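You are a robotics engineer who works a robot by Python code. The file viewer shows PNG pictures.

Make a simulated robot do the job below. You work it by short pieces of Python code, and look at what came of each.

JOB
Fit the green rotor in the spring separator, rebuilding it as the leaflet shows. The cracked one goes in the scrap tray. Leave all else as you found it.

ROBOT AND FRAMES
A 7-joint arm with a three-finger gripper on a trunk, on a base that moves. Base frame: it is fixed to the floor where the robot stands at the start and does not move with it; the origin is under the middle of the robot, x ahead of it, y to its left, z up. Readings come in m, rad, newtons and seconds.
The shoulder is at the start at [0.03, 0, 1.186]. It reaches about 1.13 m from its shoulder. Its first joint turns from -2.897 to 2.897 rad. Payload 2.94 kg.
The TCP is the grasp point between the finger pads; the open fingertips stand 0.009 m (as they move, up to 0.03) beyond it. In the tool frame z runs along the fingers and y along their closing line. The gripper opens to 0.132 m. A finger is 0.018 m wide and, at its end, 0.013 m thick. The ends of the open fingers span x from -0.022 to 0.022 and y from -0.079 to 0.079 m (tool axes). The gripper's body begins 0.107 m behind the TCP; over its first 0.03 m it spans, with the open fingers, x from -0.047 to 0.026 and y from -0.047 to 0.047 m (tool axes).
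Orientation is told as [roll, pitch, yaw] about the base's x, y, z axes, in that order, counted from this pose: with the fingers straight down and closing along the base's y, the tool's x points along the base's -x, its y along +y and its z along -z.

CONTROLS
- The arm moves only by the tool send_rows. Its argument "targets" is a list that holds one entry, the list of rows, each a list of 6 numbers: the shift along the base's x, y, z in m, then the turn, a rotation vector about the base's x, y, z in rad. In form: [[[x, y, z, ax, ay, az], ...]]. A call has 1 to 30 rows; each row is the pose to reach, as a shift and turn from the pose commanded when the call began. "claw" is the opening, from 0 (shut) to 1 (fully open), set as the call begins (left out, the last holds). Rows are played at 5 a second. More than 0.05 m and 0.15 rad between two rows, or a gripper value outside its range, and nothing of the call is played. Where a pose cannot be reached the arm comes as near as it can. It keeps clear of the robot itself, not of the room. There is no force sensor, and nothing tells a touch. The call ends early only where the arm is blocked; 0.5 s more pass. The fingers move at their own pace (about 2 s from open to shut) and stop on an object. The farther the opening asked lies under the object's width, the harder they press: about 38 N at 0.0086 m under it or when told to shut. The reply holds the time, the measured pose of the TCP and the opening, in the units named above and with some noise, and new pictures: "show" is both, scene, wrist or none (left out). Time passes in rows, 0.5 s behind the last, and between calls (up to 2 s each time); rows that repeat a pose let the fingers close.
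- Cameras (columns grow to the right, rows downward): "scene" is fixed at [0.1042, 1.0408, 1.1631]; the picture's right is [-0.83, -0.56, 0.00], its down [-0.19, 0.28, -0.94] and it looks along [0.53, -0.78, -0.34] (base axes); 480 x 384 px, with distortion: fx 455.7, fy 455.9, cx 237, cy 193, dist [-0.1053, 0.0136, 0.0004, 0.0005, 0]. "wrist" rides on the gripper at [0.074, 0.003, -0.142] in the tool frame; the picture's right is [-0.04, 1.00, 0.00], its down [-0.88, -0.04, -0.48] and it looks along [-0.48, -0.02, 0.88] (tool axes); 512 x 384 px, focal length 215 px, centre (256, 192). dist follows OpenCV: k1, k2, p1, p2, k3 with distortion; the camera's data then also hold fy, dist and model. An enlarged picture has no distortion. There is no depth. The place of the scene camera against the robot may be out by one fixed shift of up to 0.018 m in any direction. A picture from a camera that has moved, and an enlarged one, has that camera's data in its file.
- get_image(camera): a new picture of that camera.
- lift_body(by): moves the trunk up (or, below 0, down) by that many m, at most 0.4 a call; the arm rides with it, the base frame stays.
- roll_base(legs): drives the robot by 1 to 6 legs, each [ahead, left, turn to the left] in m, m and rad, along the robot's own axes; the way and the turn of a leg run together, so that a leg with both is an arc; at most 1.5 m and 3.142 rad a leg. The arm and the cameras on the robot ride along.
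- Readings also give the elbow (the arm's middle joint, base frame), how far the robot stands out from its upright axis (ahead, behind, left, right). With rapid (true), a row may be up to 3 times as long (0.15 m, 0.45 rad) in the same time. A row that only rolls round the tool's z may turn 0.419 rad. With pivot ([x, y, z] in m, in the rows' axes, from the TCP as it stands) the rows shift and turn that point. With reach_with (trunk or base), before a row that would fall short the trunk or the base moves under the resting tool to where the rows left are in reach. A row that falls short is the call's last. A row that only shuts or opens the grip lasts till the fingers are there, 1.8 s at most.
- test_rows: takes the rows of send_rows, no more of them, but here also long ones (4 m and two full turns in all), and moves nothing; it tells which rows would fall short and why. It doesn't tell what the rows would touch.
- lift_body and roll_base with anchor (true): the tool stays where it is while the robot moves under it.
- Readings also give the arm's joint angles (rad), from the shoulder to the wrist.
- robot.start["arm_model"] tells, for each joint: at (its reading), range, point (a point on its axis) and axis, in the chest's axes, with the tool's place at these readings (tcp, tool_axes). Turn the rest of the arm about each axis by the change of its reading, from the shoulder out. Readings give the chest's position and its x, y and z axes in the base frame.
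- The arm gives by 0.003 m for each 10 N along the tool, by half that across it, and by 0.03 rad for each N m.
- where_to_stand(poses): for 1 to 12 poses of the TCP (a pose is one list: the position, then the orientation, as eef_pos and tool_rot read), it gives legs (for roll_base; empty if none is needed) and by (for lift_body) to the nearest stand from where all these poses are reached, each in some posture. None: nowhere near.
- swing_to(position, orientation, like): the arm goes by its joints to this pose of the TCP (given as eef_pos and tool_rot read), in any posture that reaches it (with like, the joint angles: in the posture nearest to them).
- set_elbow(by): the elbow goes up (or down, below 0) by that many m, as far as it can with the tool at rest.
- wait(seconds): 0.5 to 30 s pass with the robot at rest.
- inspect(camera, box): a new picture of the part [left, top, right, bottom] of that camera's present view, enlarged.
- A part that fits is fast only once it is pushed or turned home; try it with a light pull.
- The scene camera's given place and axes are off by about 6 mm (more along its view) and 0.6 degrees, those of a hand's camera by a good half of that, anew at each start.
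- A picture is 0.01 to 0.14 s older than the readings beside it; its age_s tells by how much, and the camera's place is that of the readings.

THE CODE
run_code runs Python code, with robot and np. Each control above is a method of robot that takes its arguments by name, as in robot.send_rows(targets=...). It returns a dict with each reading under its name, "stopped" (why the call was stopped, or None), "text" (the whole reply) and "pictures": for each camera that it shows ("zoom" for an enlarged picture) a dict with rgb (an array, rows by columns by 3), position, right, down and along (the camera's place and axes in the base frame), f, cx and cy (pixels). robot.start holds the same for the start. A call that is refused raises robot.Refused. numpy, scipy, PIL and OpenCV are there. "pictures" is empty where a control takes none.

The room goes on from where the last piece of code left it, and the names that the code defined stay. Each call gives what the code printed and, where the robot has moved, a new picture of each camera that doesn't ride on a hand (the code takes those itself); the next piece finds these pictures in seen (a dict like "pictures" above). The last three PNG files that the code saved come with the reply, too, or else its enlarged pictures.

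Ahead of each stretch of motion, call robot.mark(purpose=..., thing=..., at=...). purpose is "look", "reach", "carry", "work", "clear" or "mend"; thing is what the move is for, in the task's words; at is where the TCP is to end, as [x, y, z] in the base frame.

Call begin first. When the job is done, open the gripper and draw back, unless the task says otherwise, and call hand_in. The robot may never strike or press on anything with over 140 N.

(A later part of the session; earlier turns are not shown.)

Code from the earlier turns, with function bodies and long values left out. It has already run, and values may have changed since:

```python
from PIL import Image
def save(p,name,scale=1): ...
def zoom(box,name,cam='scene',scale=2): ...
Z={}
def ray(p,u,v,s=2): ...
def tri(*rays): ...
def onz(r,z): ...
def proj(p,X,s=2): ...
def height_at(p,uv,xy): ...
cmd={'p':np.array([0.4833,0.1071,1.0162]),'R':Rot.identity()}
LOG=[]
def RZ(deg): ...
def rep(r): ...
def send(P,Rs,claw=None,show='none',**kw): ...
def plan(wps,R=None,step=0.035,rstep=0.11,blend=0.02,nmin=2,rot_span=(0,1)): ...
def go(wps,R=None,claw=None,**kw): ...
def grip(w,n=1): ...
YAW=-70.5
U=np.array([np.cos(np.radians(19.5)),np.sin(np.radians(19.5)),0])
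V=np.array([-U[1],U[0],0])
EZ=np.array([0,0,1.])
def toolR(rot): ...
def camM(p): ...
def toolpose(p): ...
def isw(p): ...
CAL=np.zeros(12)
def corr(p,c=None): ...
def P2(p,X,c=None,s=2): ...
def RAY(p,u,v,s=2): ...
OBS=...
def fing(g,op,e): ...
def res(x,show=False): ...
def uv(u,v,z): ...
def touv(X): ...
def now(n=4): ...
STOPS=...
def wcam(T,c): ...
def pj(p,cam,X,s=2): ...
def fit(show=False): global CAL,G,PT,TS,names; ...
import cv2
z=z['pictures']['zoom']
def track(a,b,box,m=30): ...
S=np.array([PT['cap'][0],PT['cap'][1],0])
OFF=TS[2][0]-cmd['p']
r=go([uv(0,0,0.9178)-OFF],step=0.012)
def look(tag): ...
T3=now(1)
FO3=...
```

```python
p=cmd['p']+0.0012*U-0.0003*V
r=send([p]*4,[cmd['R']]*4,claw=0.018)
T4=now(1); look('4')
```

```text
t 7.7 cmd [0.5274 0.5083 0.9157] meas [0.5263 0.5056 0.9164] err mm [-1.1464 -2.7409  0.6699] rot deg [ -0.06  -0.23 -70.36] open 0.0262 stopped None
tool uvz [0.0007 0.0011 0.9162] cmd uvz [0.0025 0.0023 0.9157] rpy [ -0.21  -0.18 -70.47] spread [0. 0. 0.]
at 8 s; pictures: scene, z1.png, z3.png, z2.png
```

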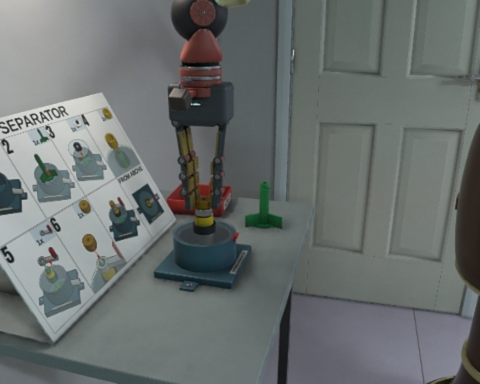

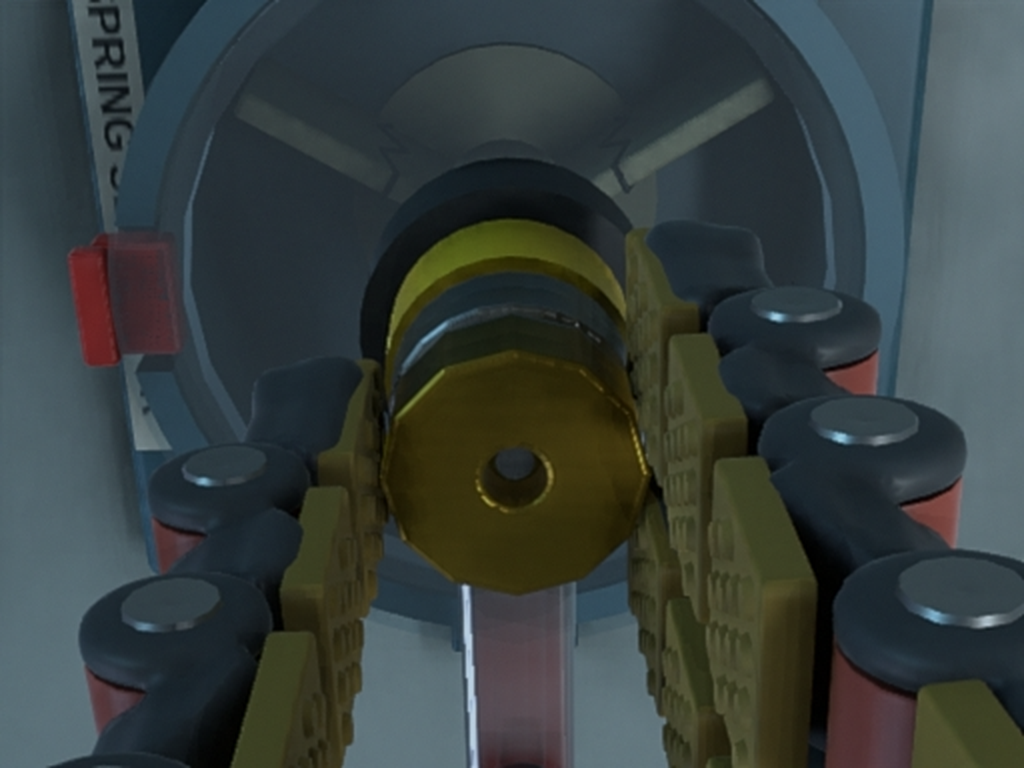

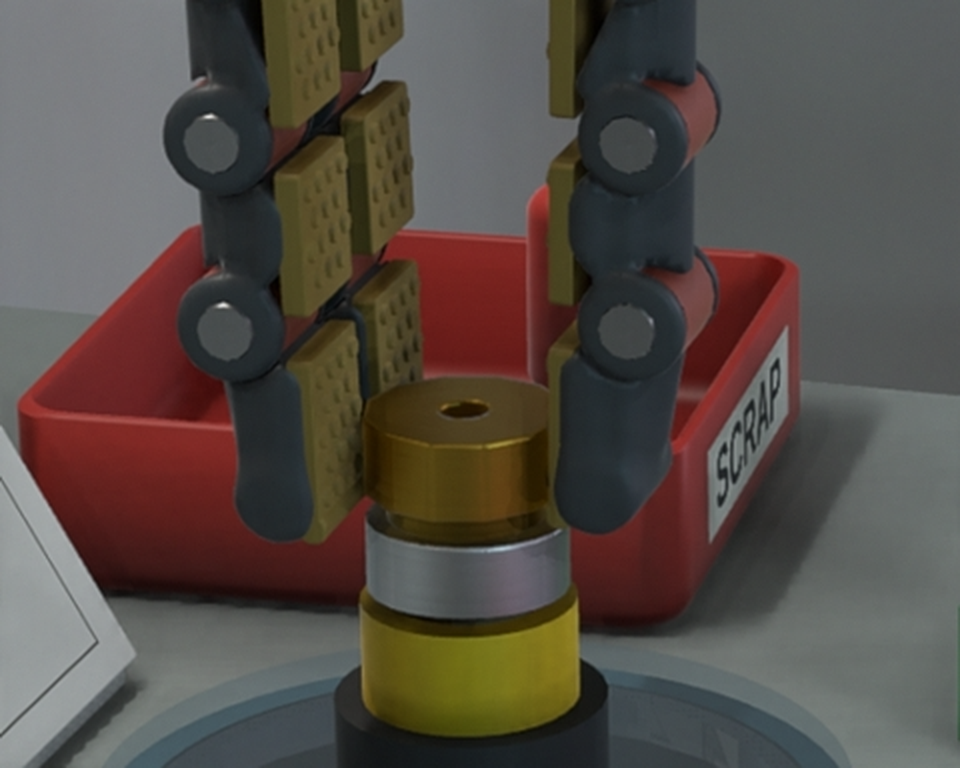

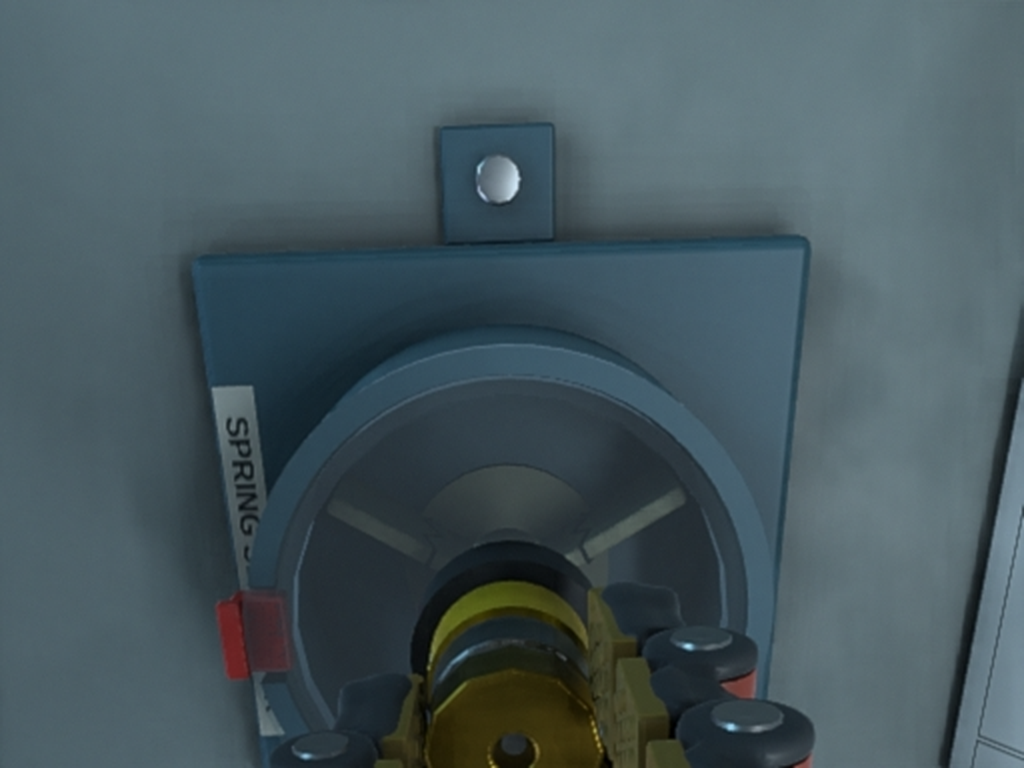

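```python
GR={'cap':cmd['p'].copy()}
robot.mark(purpose='work',thing='brass cap',at=list(uv(0,0,0.945)))
r=go([cmd['p']+0.028*EZ],step=0.007)
T5=now(1); look('5')
```

```text
t 9.4 cmd [0.5274 0.5083 0.9437] meas [0.526  0.5068 0.944 ] err mm [-1.4464 -1.5409  0.2699] rot deg [  0.17  -0.17 -70.42] open 0.0158 stopped None
tool uvz [0.001  0.0007 0.9454] cmd uvz [0.0025 0.0023 0.9437] rpy [ -0.01  -0.17 -70.41] spread [0. 0. 0.]
at 9 s; pictures: scene, z1.png, z3.png, z2.png
```

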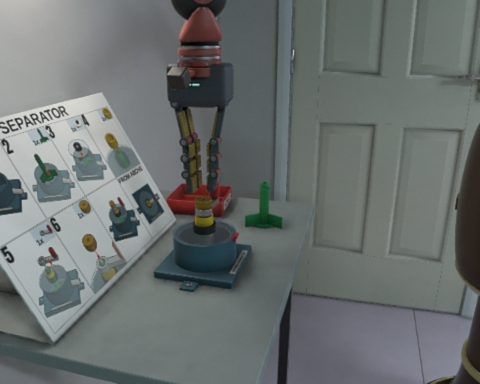

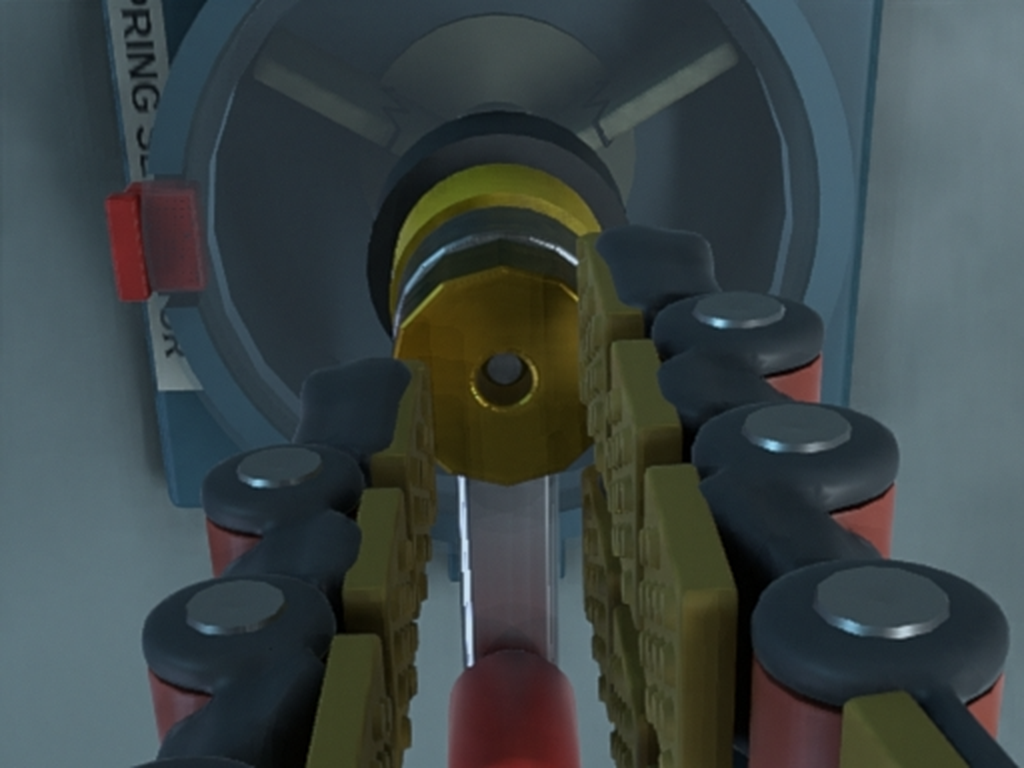

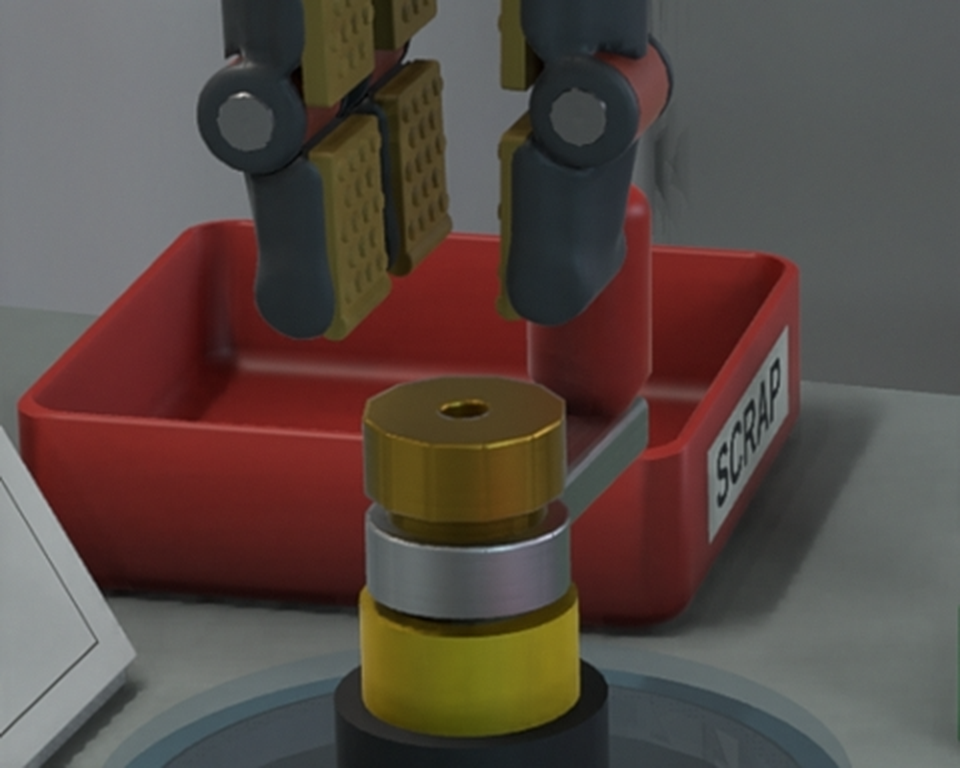

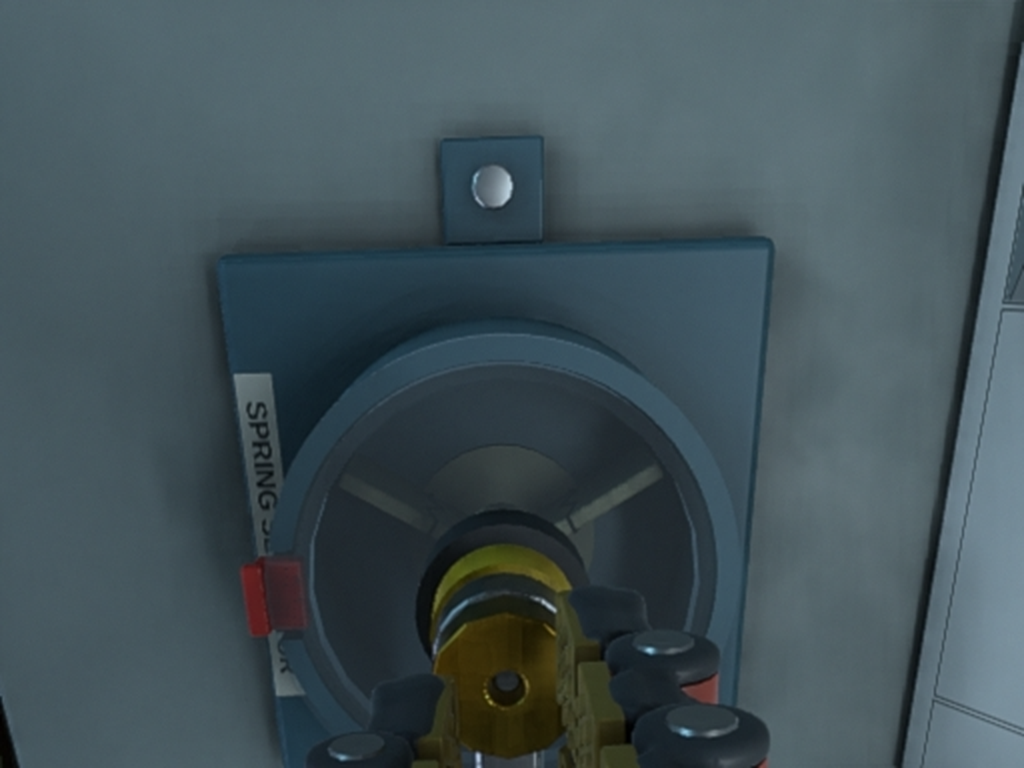

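```python
W=robot.get_image(camera='wrist')['pictures']['wrist']; save(W,'w.png',2)
zoom([350,0,512,110],'z1.png','wrist')
zoom([62,195,142,295],'z2.png')
```

```text
at 9 s; pictures: w.png, z1.png, z2.png
```

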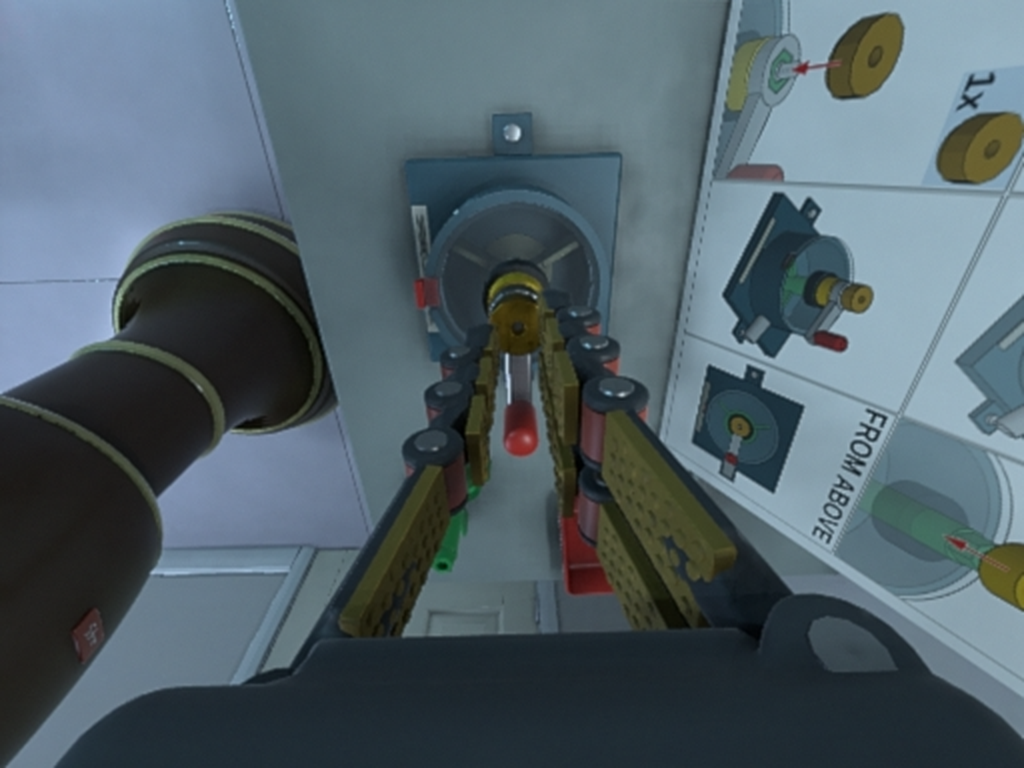

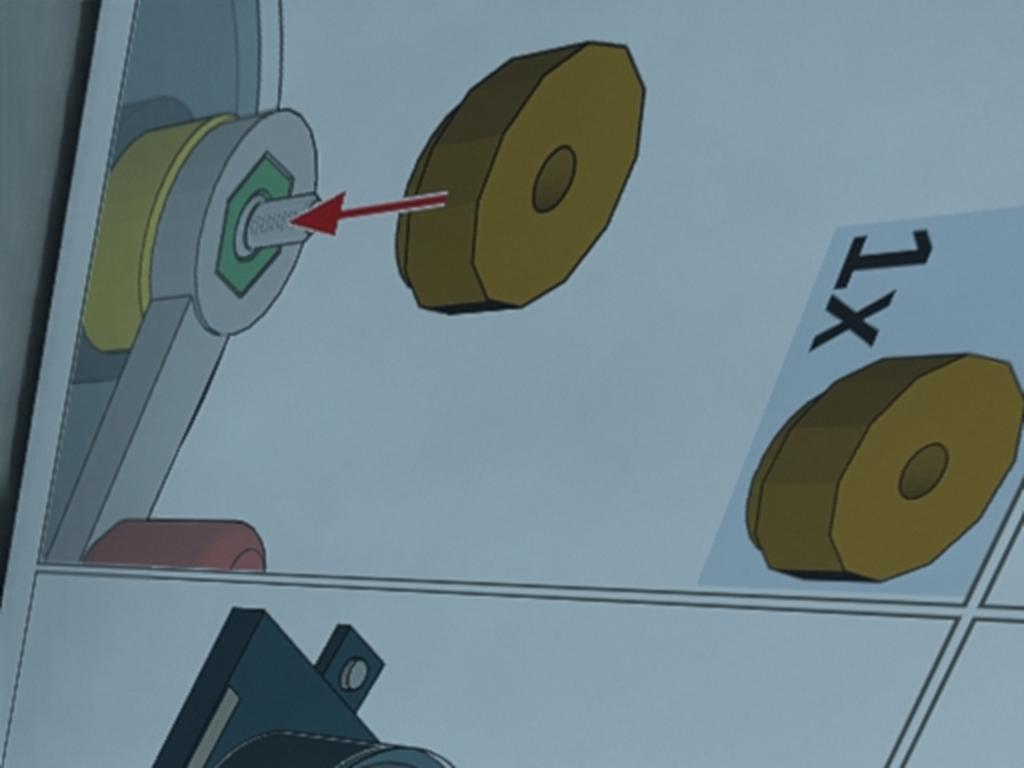

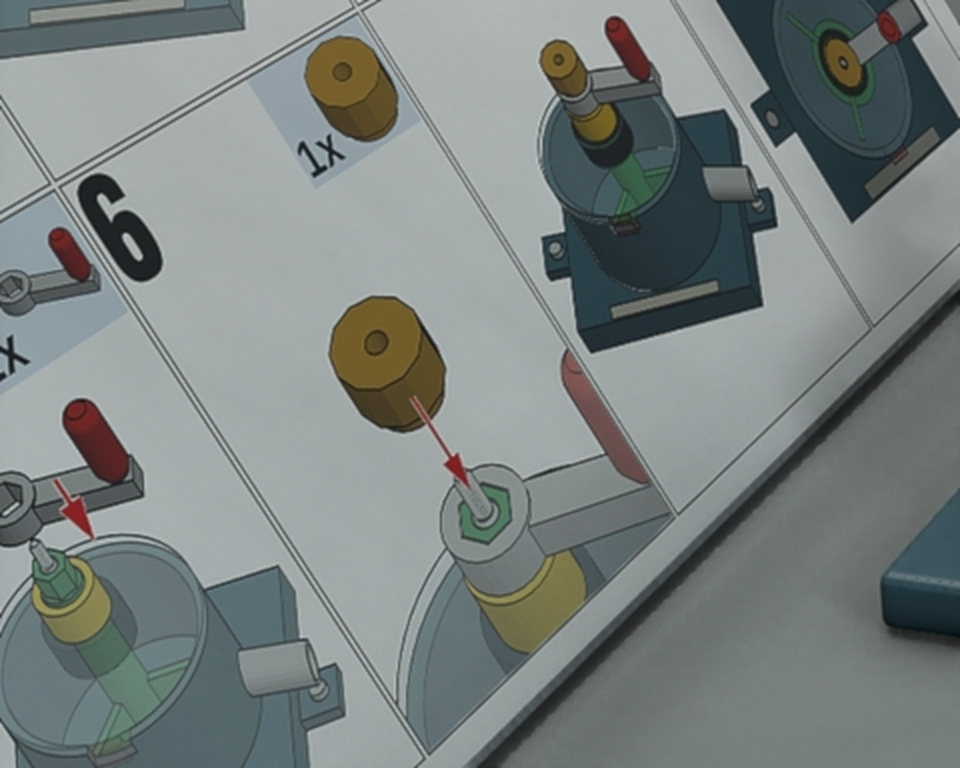

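```python
z=zoom([360,5,445,69],'z1.png','wrist')
Image.fromarray(z['rgb'][110:250,110:330]).resize((1100,700),Image.BICUBIC).save('z2.png')
z=zoom([215,125,300,189],'z3.png','wrist')
```

```text
at 9 s; pictures: z1.png, z2.png, z3.png
```

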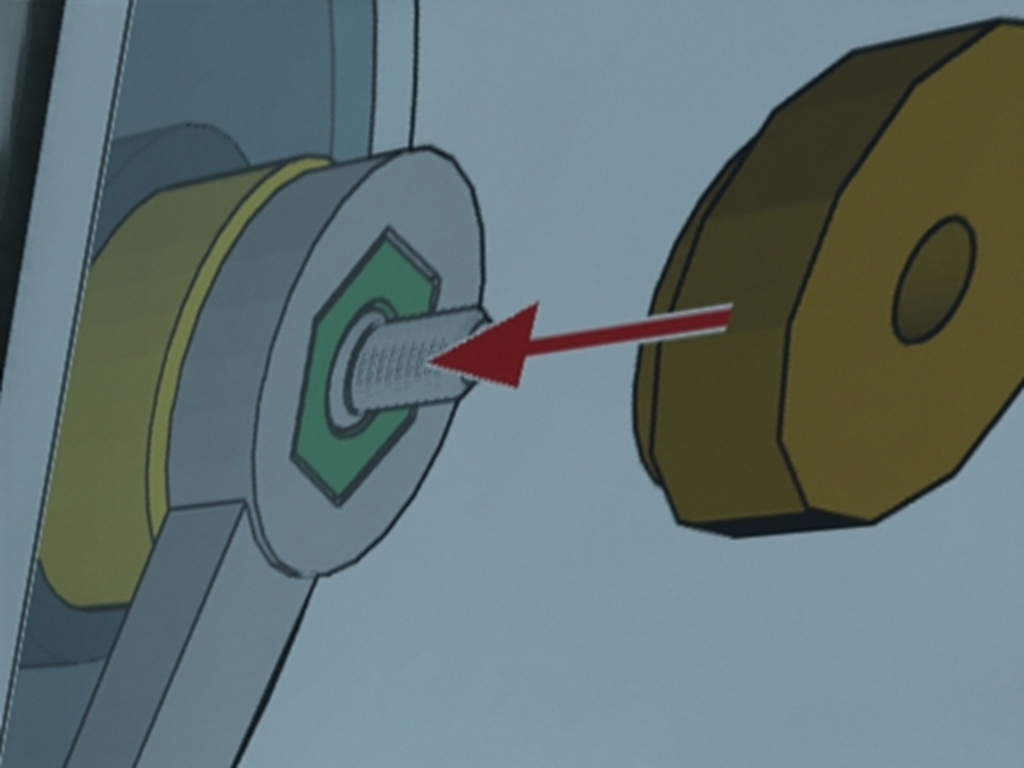

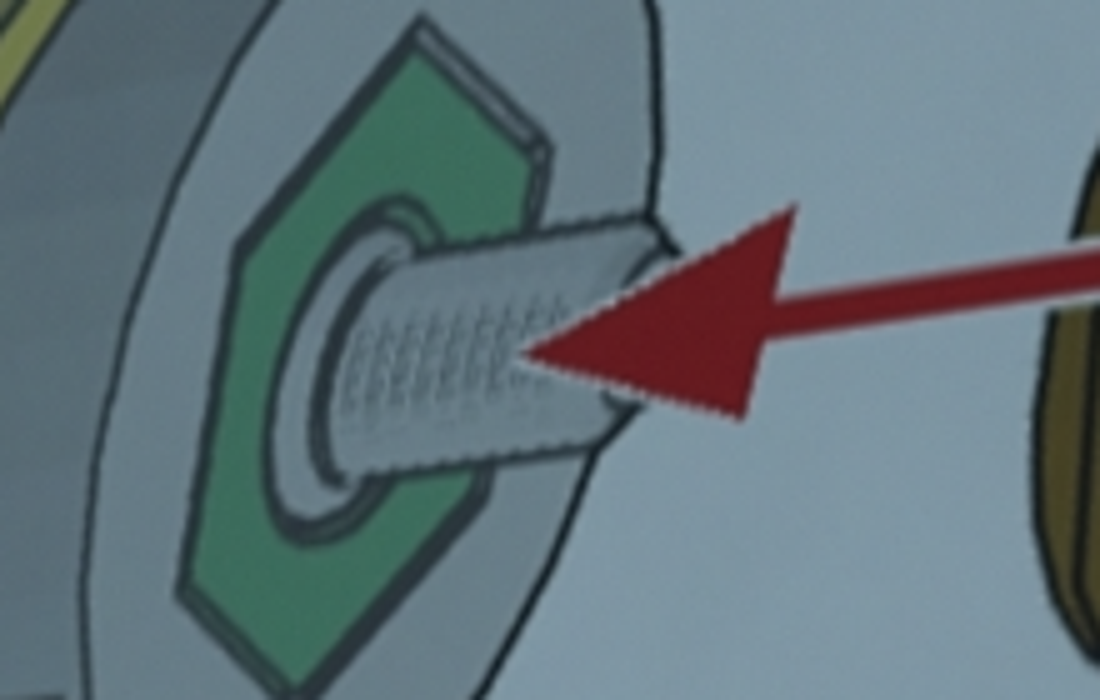

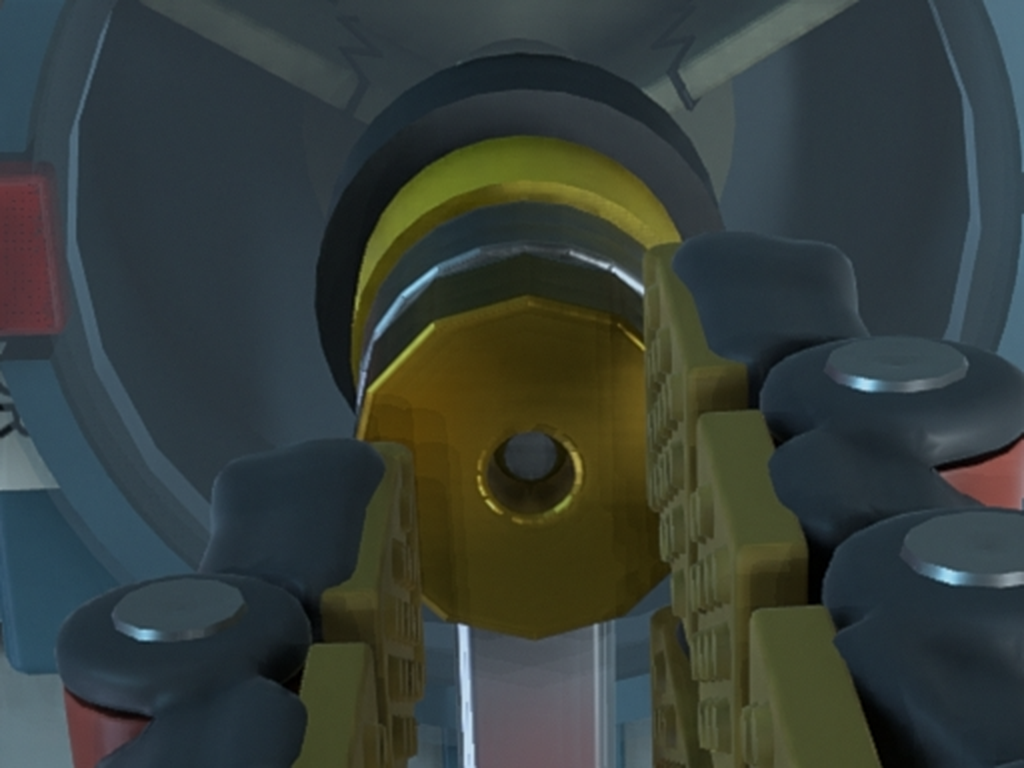

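```python
def camk(k):
    for s,T in zip(STOPS,TS):
        if k in s['keys']: return wcam(T,CAL)
    return corr(Z[k])
def RAYk(k,u,v,s=2,cam=None):
    o,M=camk(k) if cam is None else cam; p=Z[k]; u=(u+0.5)/s-0.5; v=(v+0.5)/s-0.5
    d=M@np.array([(u-p['cx'])/p['f'],(v-p['cy'])/p['f'],1]); return o,d/np.linalg.norm(d)
X,e=tri(RAYk('s2',588,205),RAYk('w1',517,627)); print('knob dome centre',touv(X),e)
X,e=tri(RAYk('s2',464,409),RAYk('3w',521,482)); print('cap',touv(X),e)
def onaxis(r,xy=None):
    o,d=r; xy=S[:2] if xy is None else xy; t=((np.array(xy)-o[:2])@d[:2])/(d[:2]@d[:2]); return o+t*d
print('stud top',touv(onaxis(RAYk('3w',521,467))))
print('knob top',touv(onaxis(RAYk('s2',588,176),X[:2]-0.05*V[:2])))
rows=[[0,0,0,0,0,np.radians(-45)]]+[[0,0,-0.026,0,0,np.radians(-45)]]+[[0,0,-0.026]+list(RZ(-45+a).as_rotvec()) for a in np.arange(1,15)*330/14]
print(robot.test_rows(targets=[rows])['text'])
print(r['joint angles'])
```

```text
knob dome centre [-0.0009 -0.0541  0.9109] [0.0003276865285138071, 0.00032768652851385003]
cap [ 0.0001 -0.0006  0.8989] [1.1774233837140744e-05, 1.1774233837039776e-05]
stud top [0.0001 0.     0.8964]
knob top [-0.0022 -0.0513  0.9163]
would fall short: row 12, 13, 14, 15, 16 (row 12: joint 7 at its end (1 is at the shoulder); short by 0.001 m and 1.955 rad; another posture of the arm reaches the last pose; with reach_with the robot looks for a place from which the rows are in reach)
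[-0.796, 0.679, 0.333, 1.23, -0.005, 0.894, 2.03]
at 9 s; pictures: scene
```

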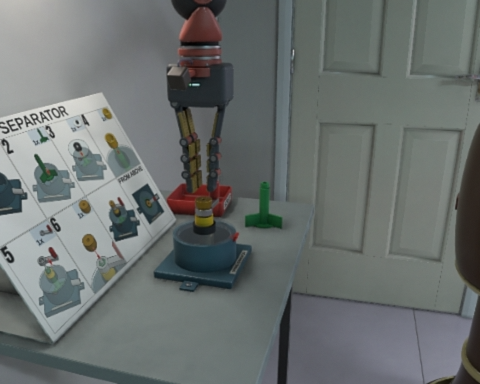

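```python
rows=[[0,0,0,0,0,np.radians(-45)]]+[[0,0,-0.026,0,0,np.radians(-45)]]+[[0,0,-0.026,0,0,np.radians(-45+a)] for a in np.arange(1,15)*330/14]
print(robot.test_rows(targets=[rows])['text'])
```

```text
every row is in reach
at 9 s; pictures: scene
```

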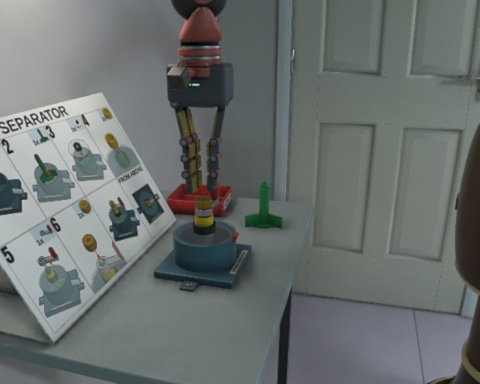

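```python
cmd['yaw']=YAW
def send(P,Y,claw=None,**kw):
    rows=[list(map(float,np.r_[np.array(p)-cmd['p'],0,0,np.radians(y-cmd['yaw'])])) for p,y in zip(P,Y)]
    a=dict(targets=[rows],**kw)
    if claw is not None: a['claw']=float(np.clip(claw/0.132,0,1))
    r=robot.send_rows(**a)
    cmd['p']=np.array(P[-1]);cmd['yaw']=float(Y[-1]);cmd['R']=RZ(Y[-1])
    LOG.append((cmd['p'].copy(),cmd['yaw'],r)); rep(r)
    if r['stopped']: print(r['text'])
    return r
def rep(r):
    print('t',r['clock'],'cmd',touv(cmd['p']),round(cmd['yaw'],1),'meas',touv(r['eef_pos']),'rot',np.degrees(r['tool_rot']).round(2),'j7',r['joint angles'][6],'open',r['opening'],'stopped',r['stopped'])
_plan=plan
def go(wps,yaw=None,claw=None,rot_span=(0,1),rstep=0.11,**kw):
    yaw=cmd['yaw'] if yaw is None else yaw
    dy=yaw-cmd['yaw']
    kw['nmin']=max(kw.get('nmin',2),int(np.ceil(abs(np.radians(dy))/(rot_span[1]-rot_span[0])/rstep*1.1)))
    P,_=_plan(wps,None,**kw); n=len(P); t=np.arange(1,n+1)/n
    q=np.clip((t-rot_span[0])/(rot_span[1]-rot_span[0]),0,1); q=0.6*q+0.4*(3*q**2-2*q**3)
    return send(P,cmd['yaw']+dy*q,claw)
def grip(w,n=3,dp=np.zeros(3)): return send([cmd['p']+dp]*n,[cmd['yaw']]*n,claw=w)
NUT=GR['cap']-0.0004*V+0.0008*EZ
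robot.mark(purpose='mend',thing='brass cap',at=list(uv(0,0,0.918)))
p0_=cmd['p'].copy()
fr=[0.02,0.06,0.14,0.28,0.5,0.72,0.9,1.0]
ys=[YAW-d for d in (6,14.3,22.6,30.9,39.2,45,45,45)]
r=send([p0_+(NUT-p0_)*f for f in fr],ys,claw=0.039)
look('6')
```

```text
t 11.4 cmd [0.0025 0.0019 0.9165] -115.5 meas [0.0002 0.0013 0.9175] rot [   0.17   -0.11 -115.39] j7 2.813 open 0.0388 stopped None
at 11 s; pictures: scene, z1.png, z3.png, z2.png
```

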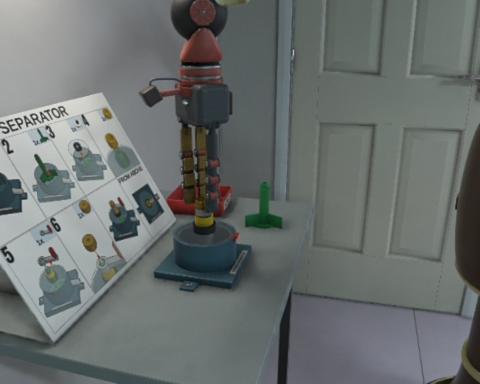

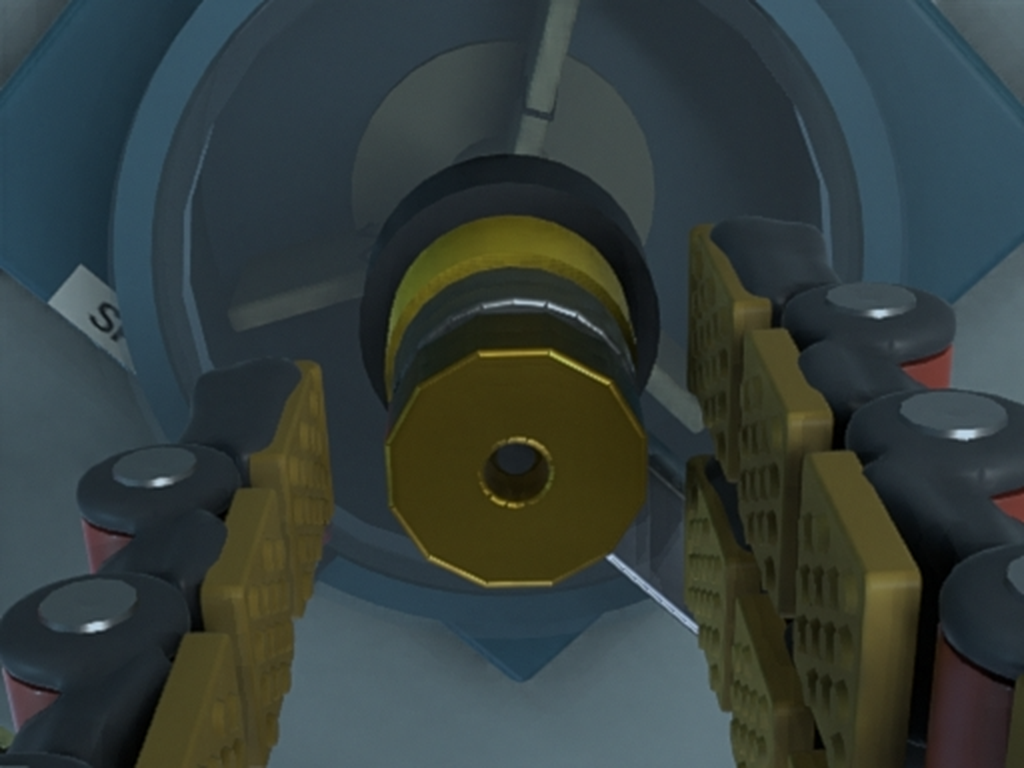

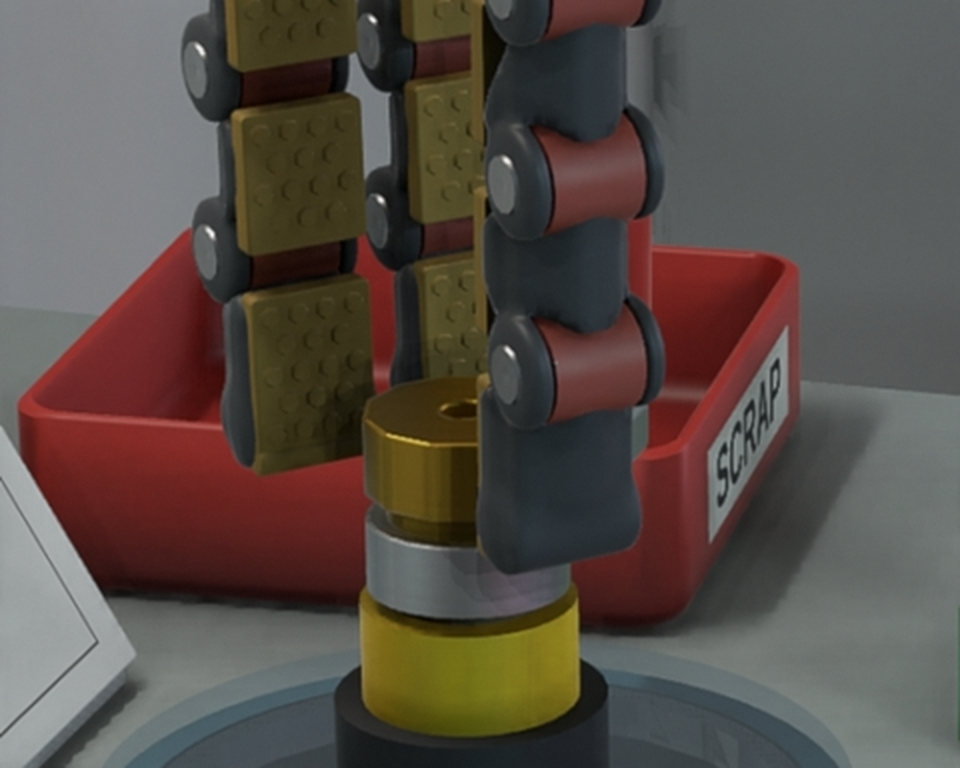

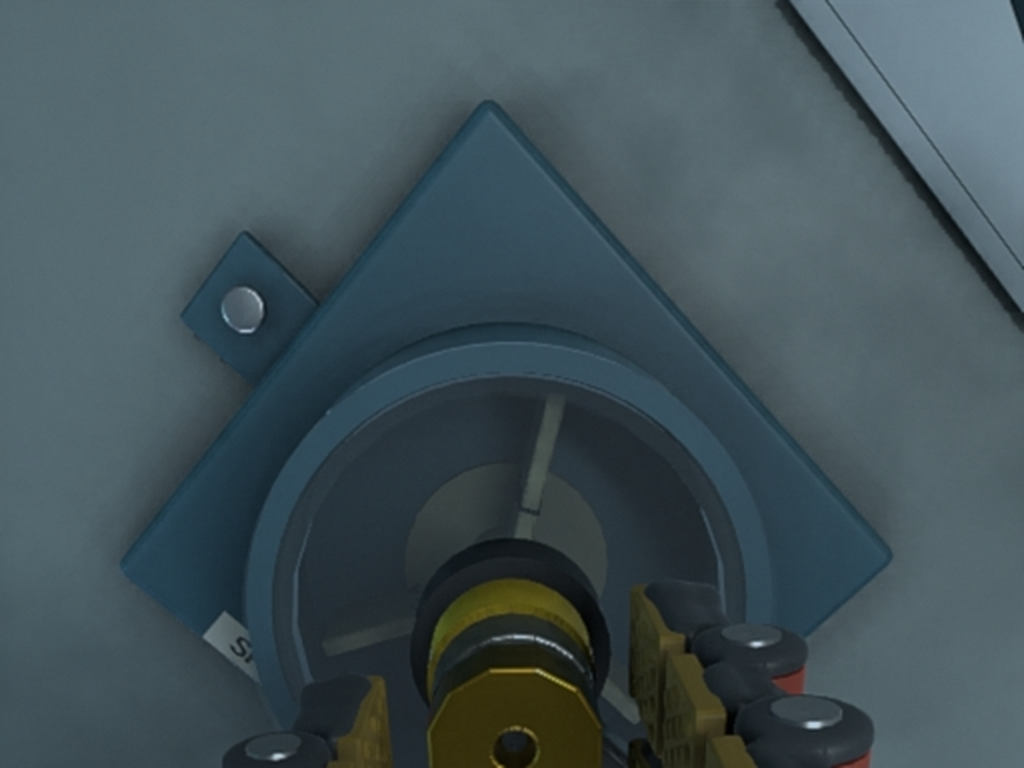

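```python
robot.mark(purpose='work',thing='brass cap',at=list(uv(0,0,0.918)))
y0=cmd['yaw']
ys=[y0]*3+[y0+a for a in (6,18,36,58,78,90)]
r=send([cmd['p']]*len(ys),ys,claw=0.012)
look('7')
```

```text
t 14.4 cmd [0.0025 0.0019 0.9165] -25.5 meas [ 0.0018 -0.0006  0.9169] rot [ -0.06  -0.29 -25.55] j7 1.244 open 0.0254 stopped None
at 14 s; pictures: scene, z1.png, z3.png, z2.png
```

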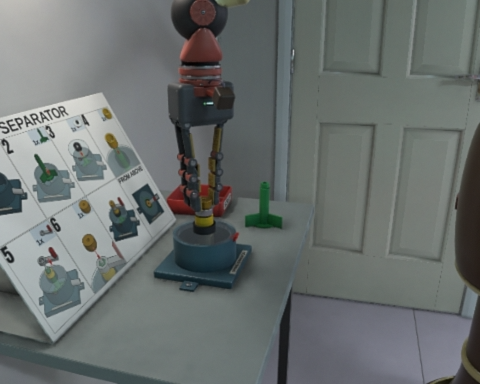

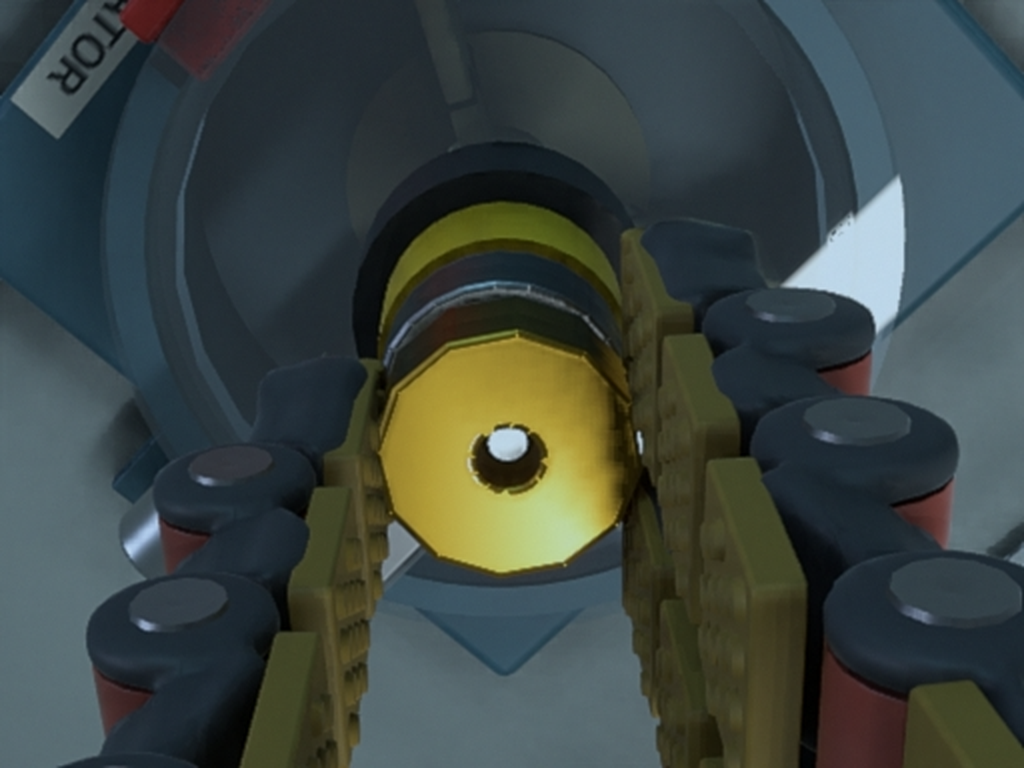

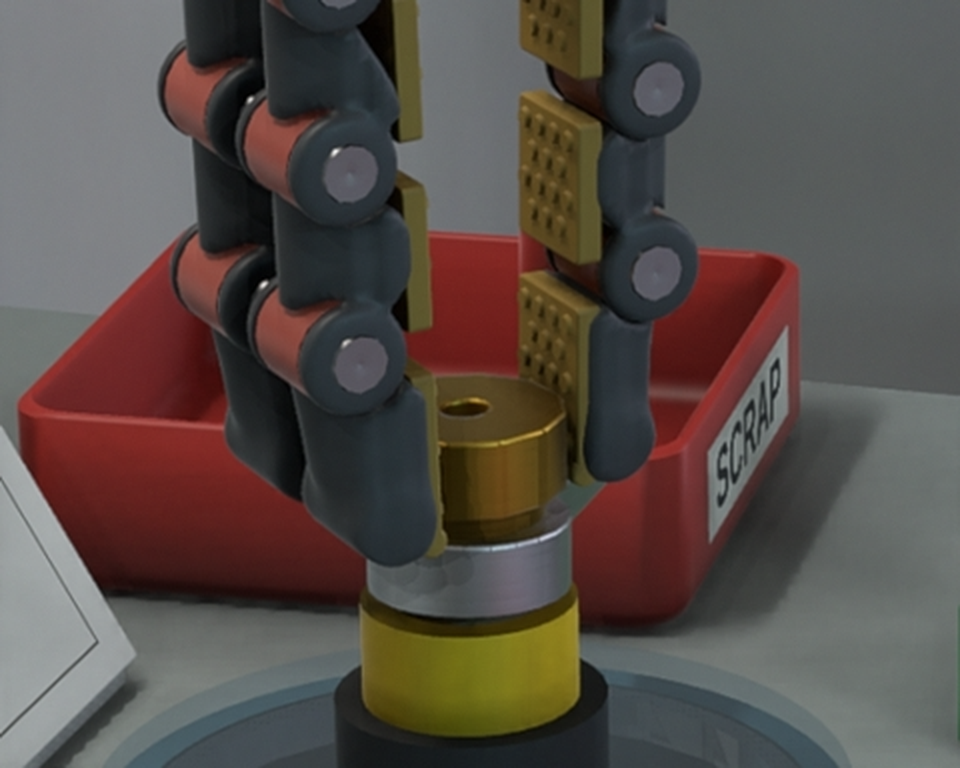

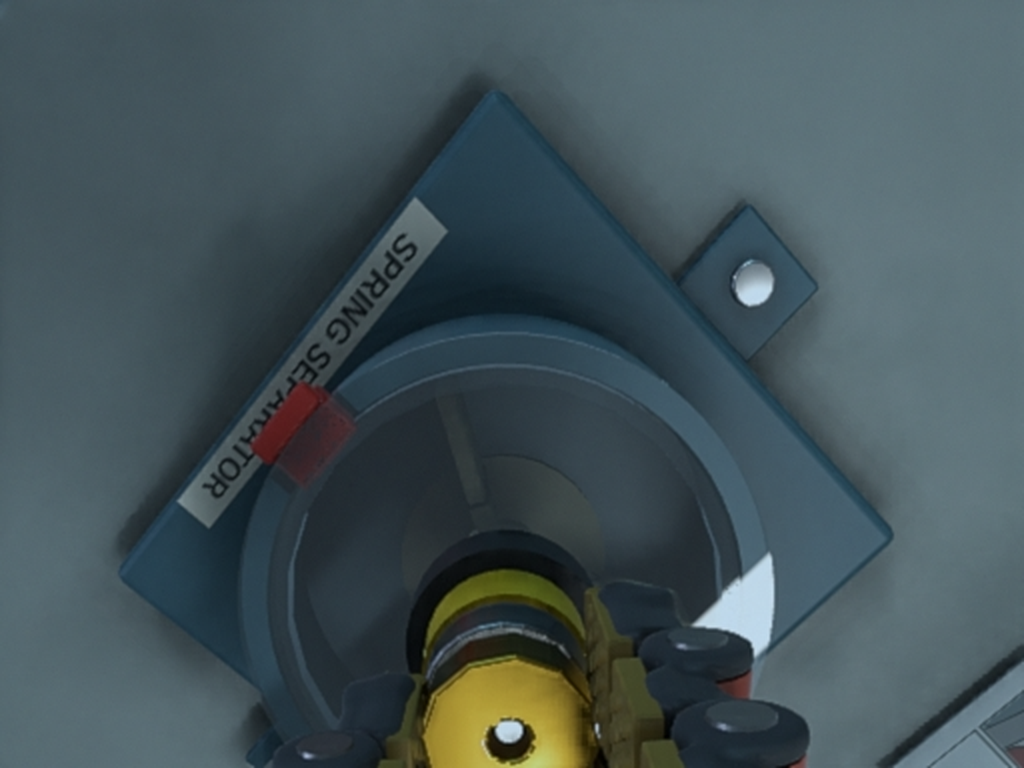

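```python
def turn(total,dz=0,claw=None,pre=0,maxstep=23.5,soft=(8,16)):
    sg=np.sign(total); T=abs(total)
    mid=T-sum(soft)-12; n=int(np.ceil(mid/maxstep))
    steps=list(soft)+[mid/n]*n+[12]
    a=np.r_[[0]*pre,np.cumsum(steps)]
    P=[cmd['p']+dz*EZ*x/T for x in a]; Y=[cmd['yaw']+sg*x for x in a]
    return send(P,Y,claw)
try:
    r=turn(240,dz=0.001)
except robot.Refused as e:
    print('refused',e); r=turn(240)
look('8')
```

```text
t 17.2 cmd [0.0025 0.0019 0.9175] 214.5 meas [-0.0004 -0.0001  0.9177] rot [   0.     -0.4  -145.53] j7 -2.951 open 0.0254 stopped None
at 17 s; pictures: scene, z1.png, z3.png, z2.png
```

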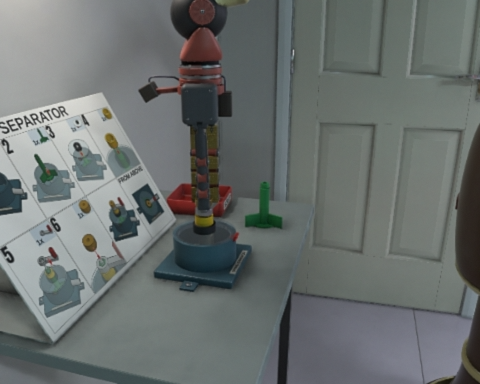

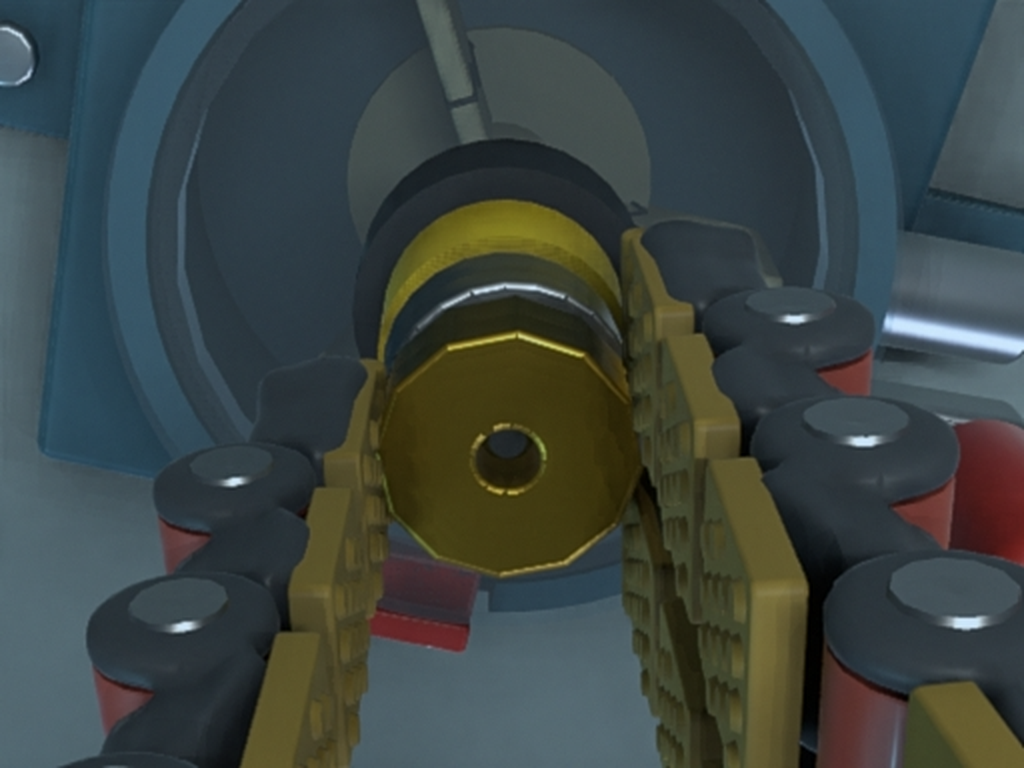

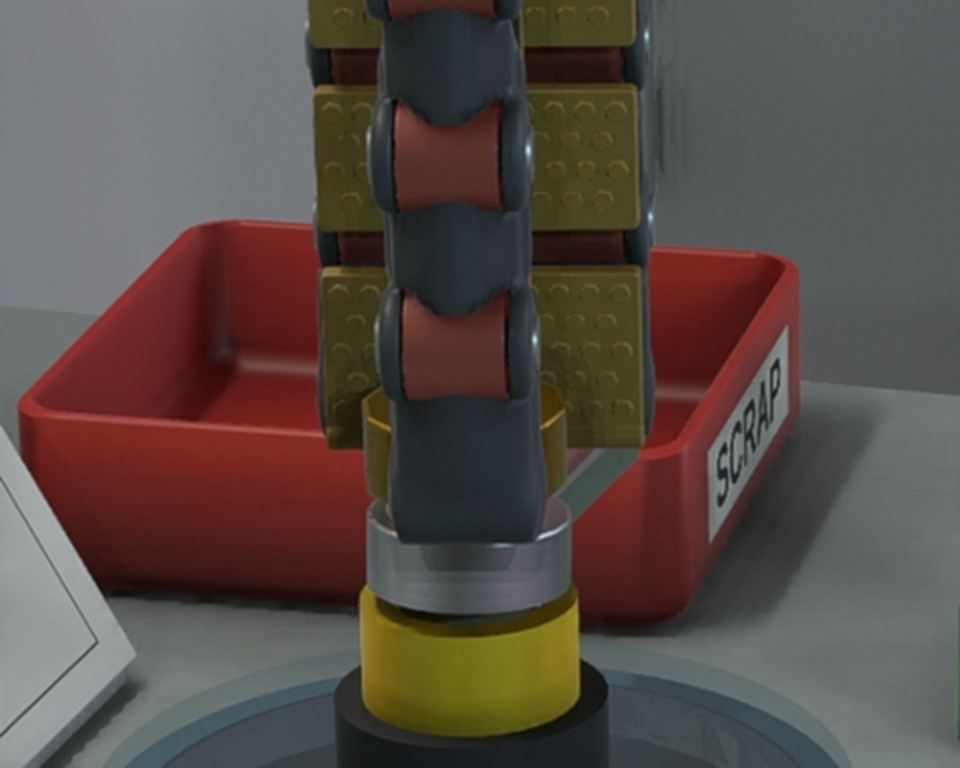

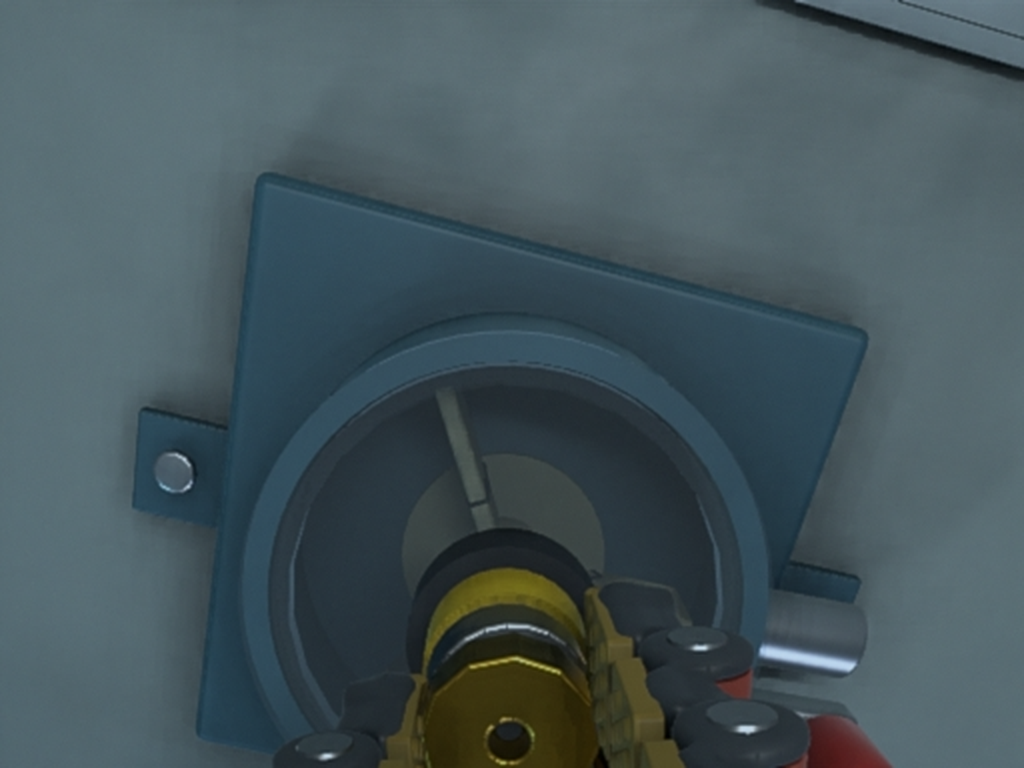

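```python
r=turn(-330,claw=0.036,pre=1,soft=(14,))
look('9')
def tool2px(k,X): return pj(Z[k],wcam((np.zeros(3),np.eye(3)),CAL),X)
print(tool2px('9w',[0,0,0.0185]))
```

```text
t 21.3 cmd [0.0025 0.0019 0.9175] -115.5 meas [0.0017 0.0017 0.9176] rot [   0.     -0.29 -115.85] j7 2.819 open 0.036 stopped None
[508.6088 474.454 ]
at 21 s; pictures: scene, z1.png, z3.png, z2.png
```

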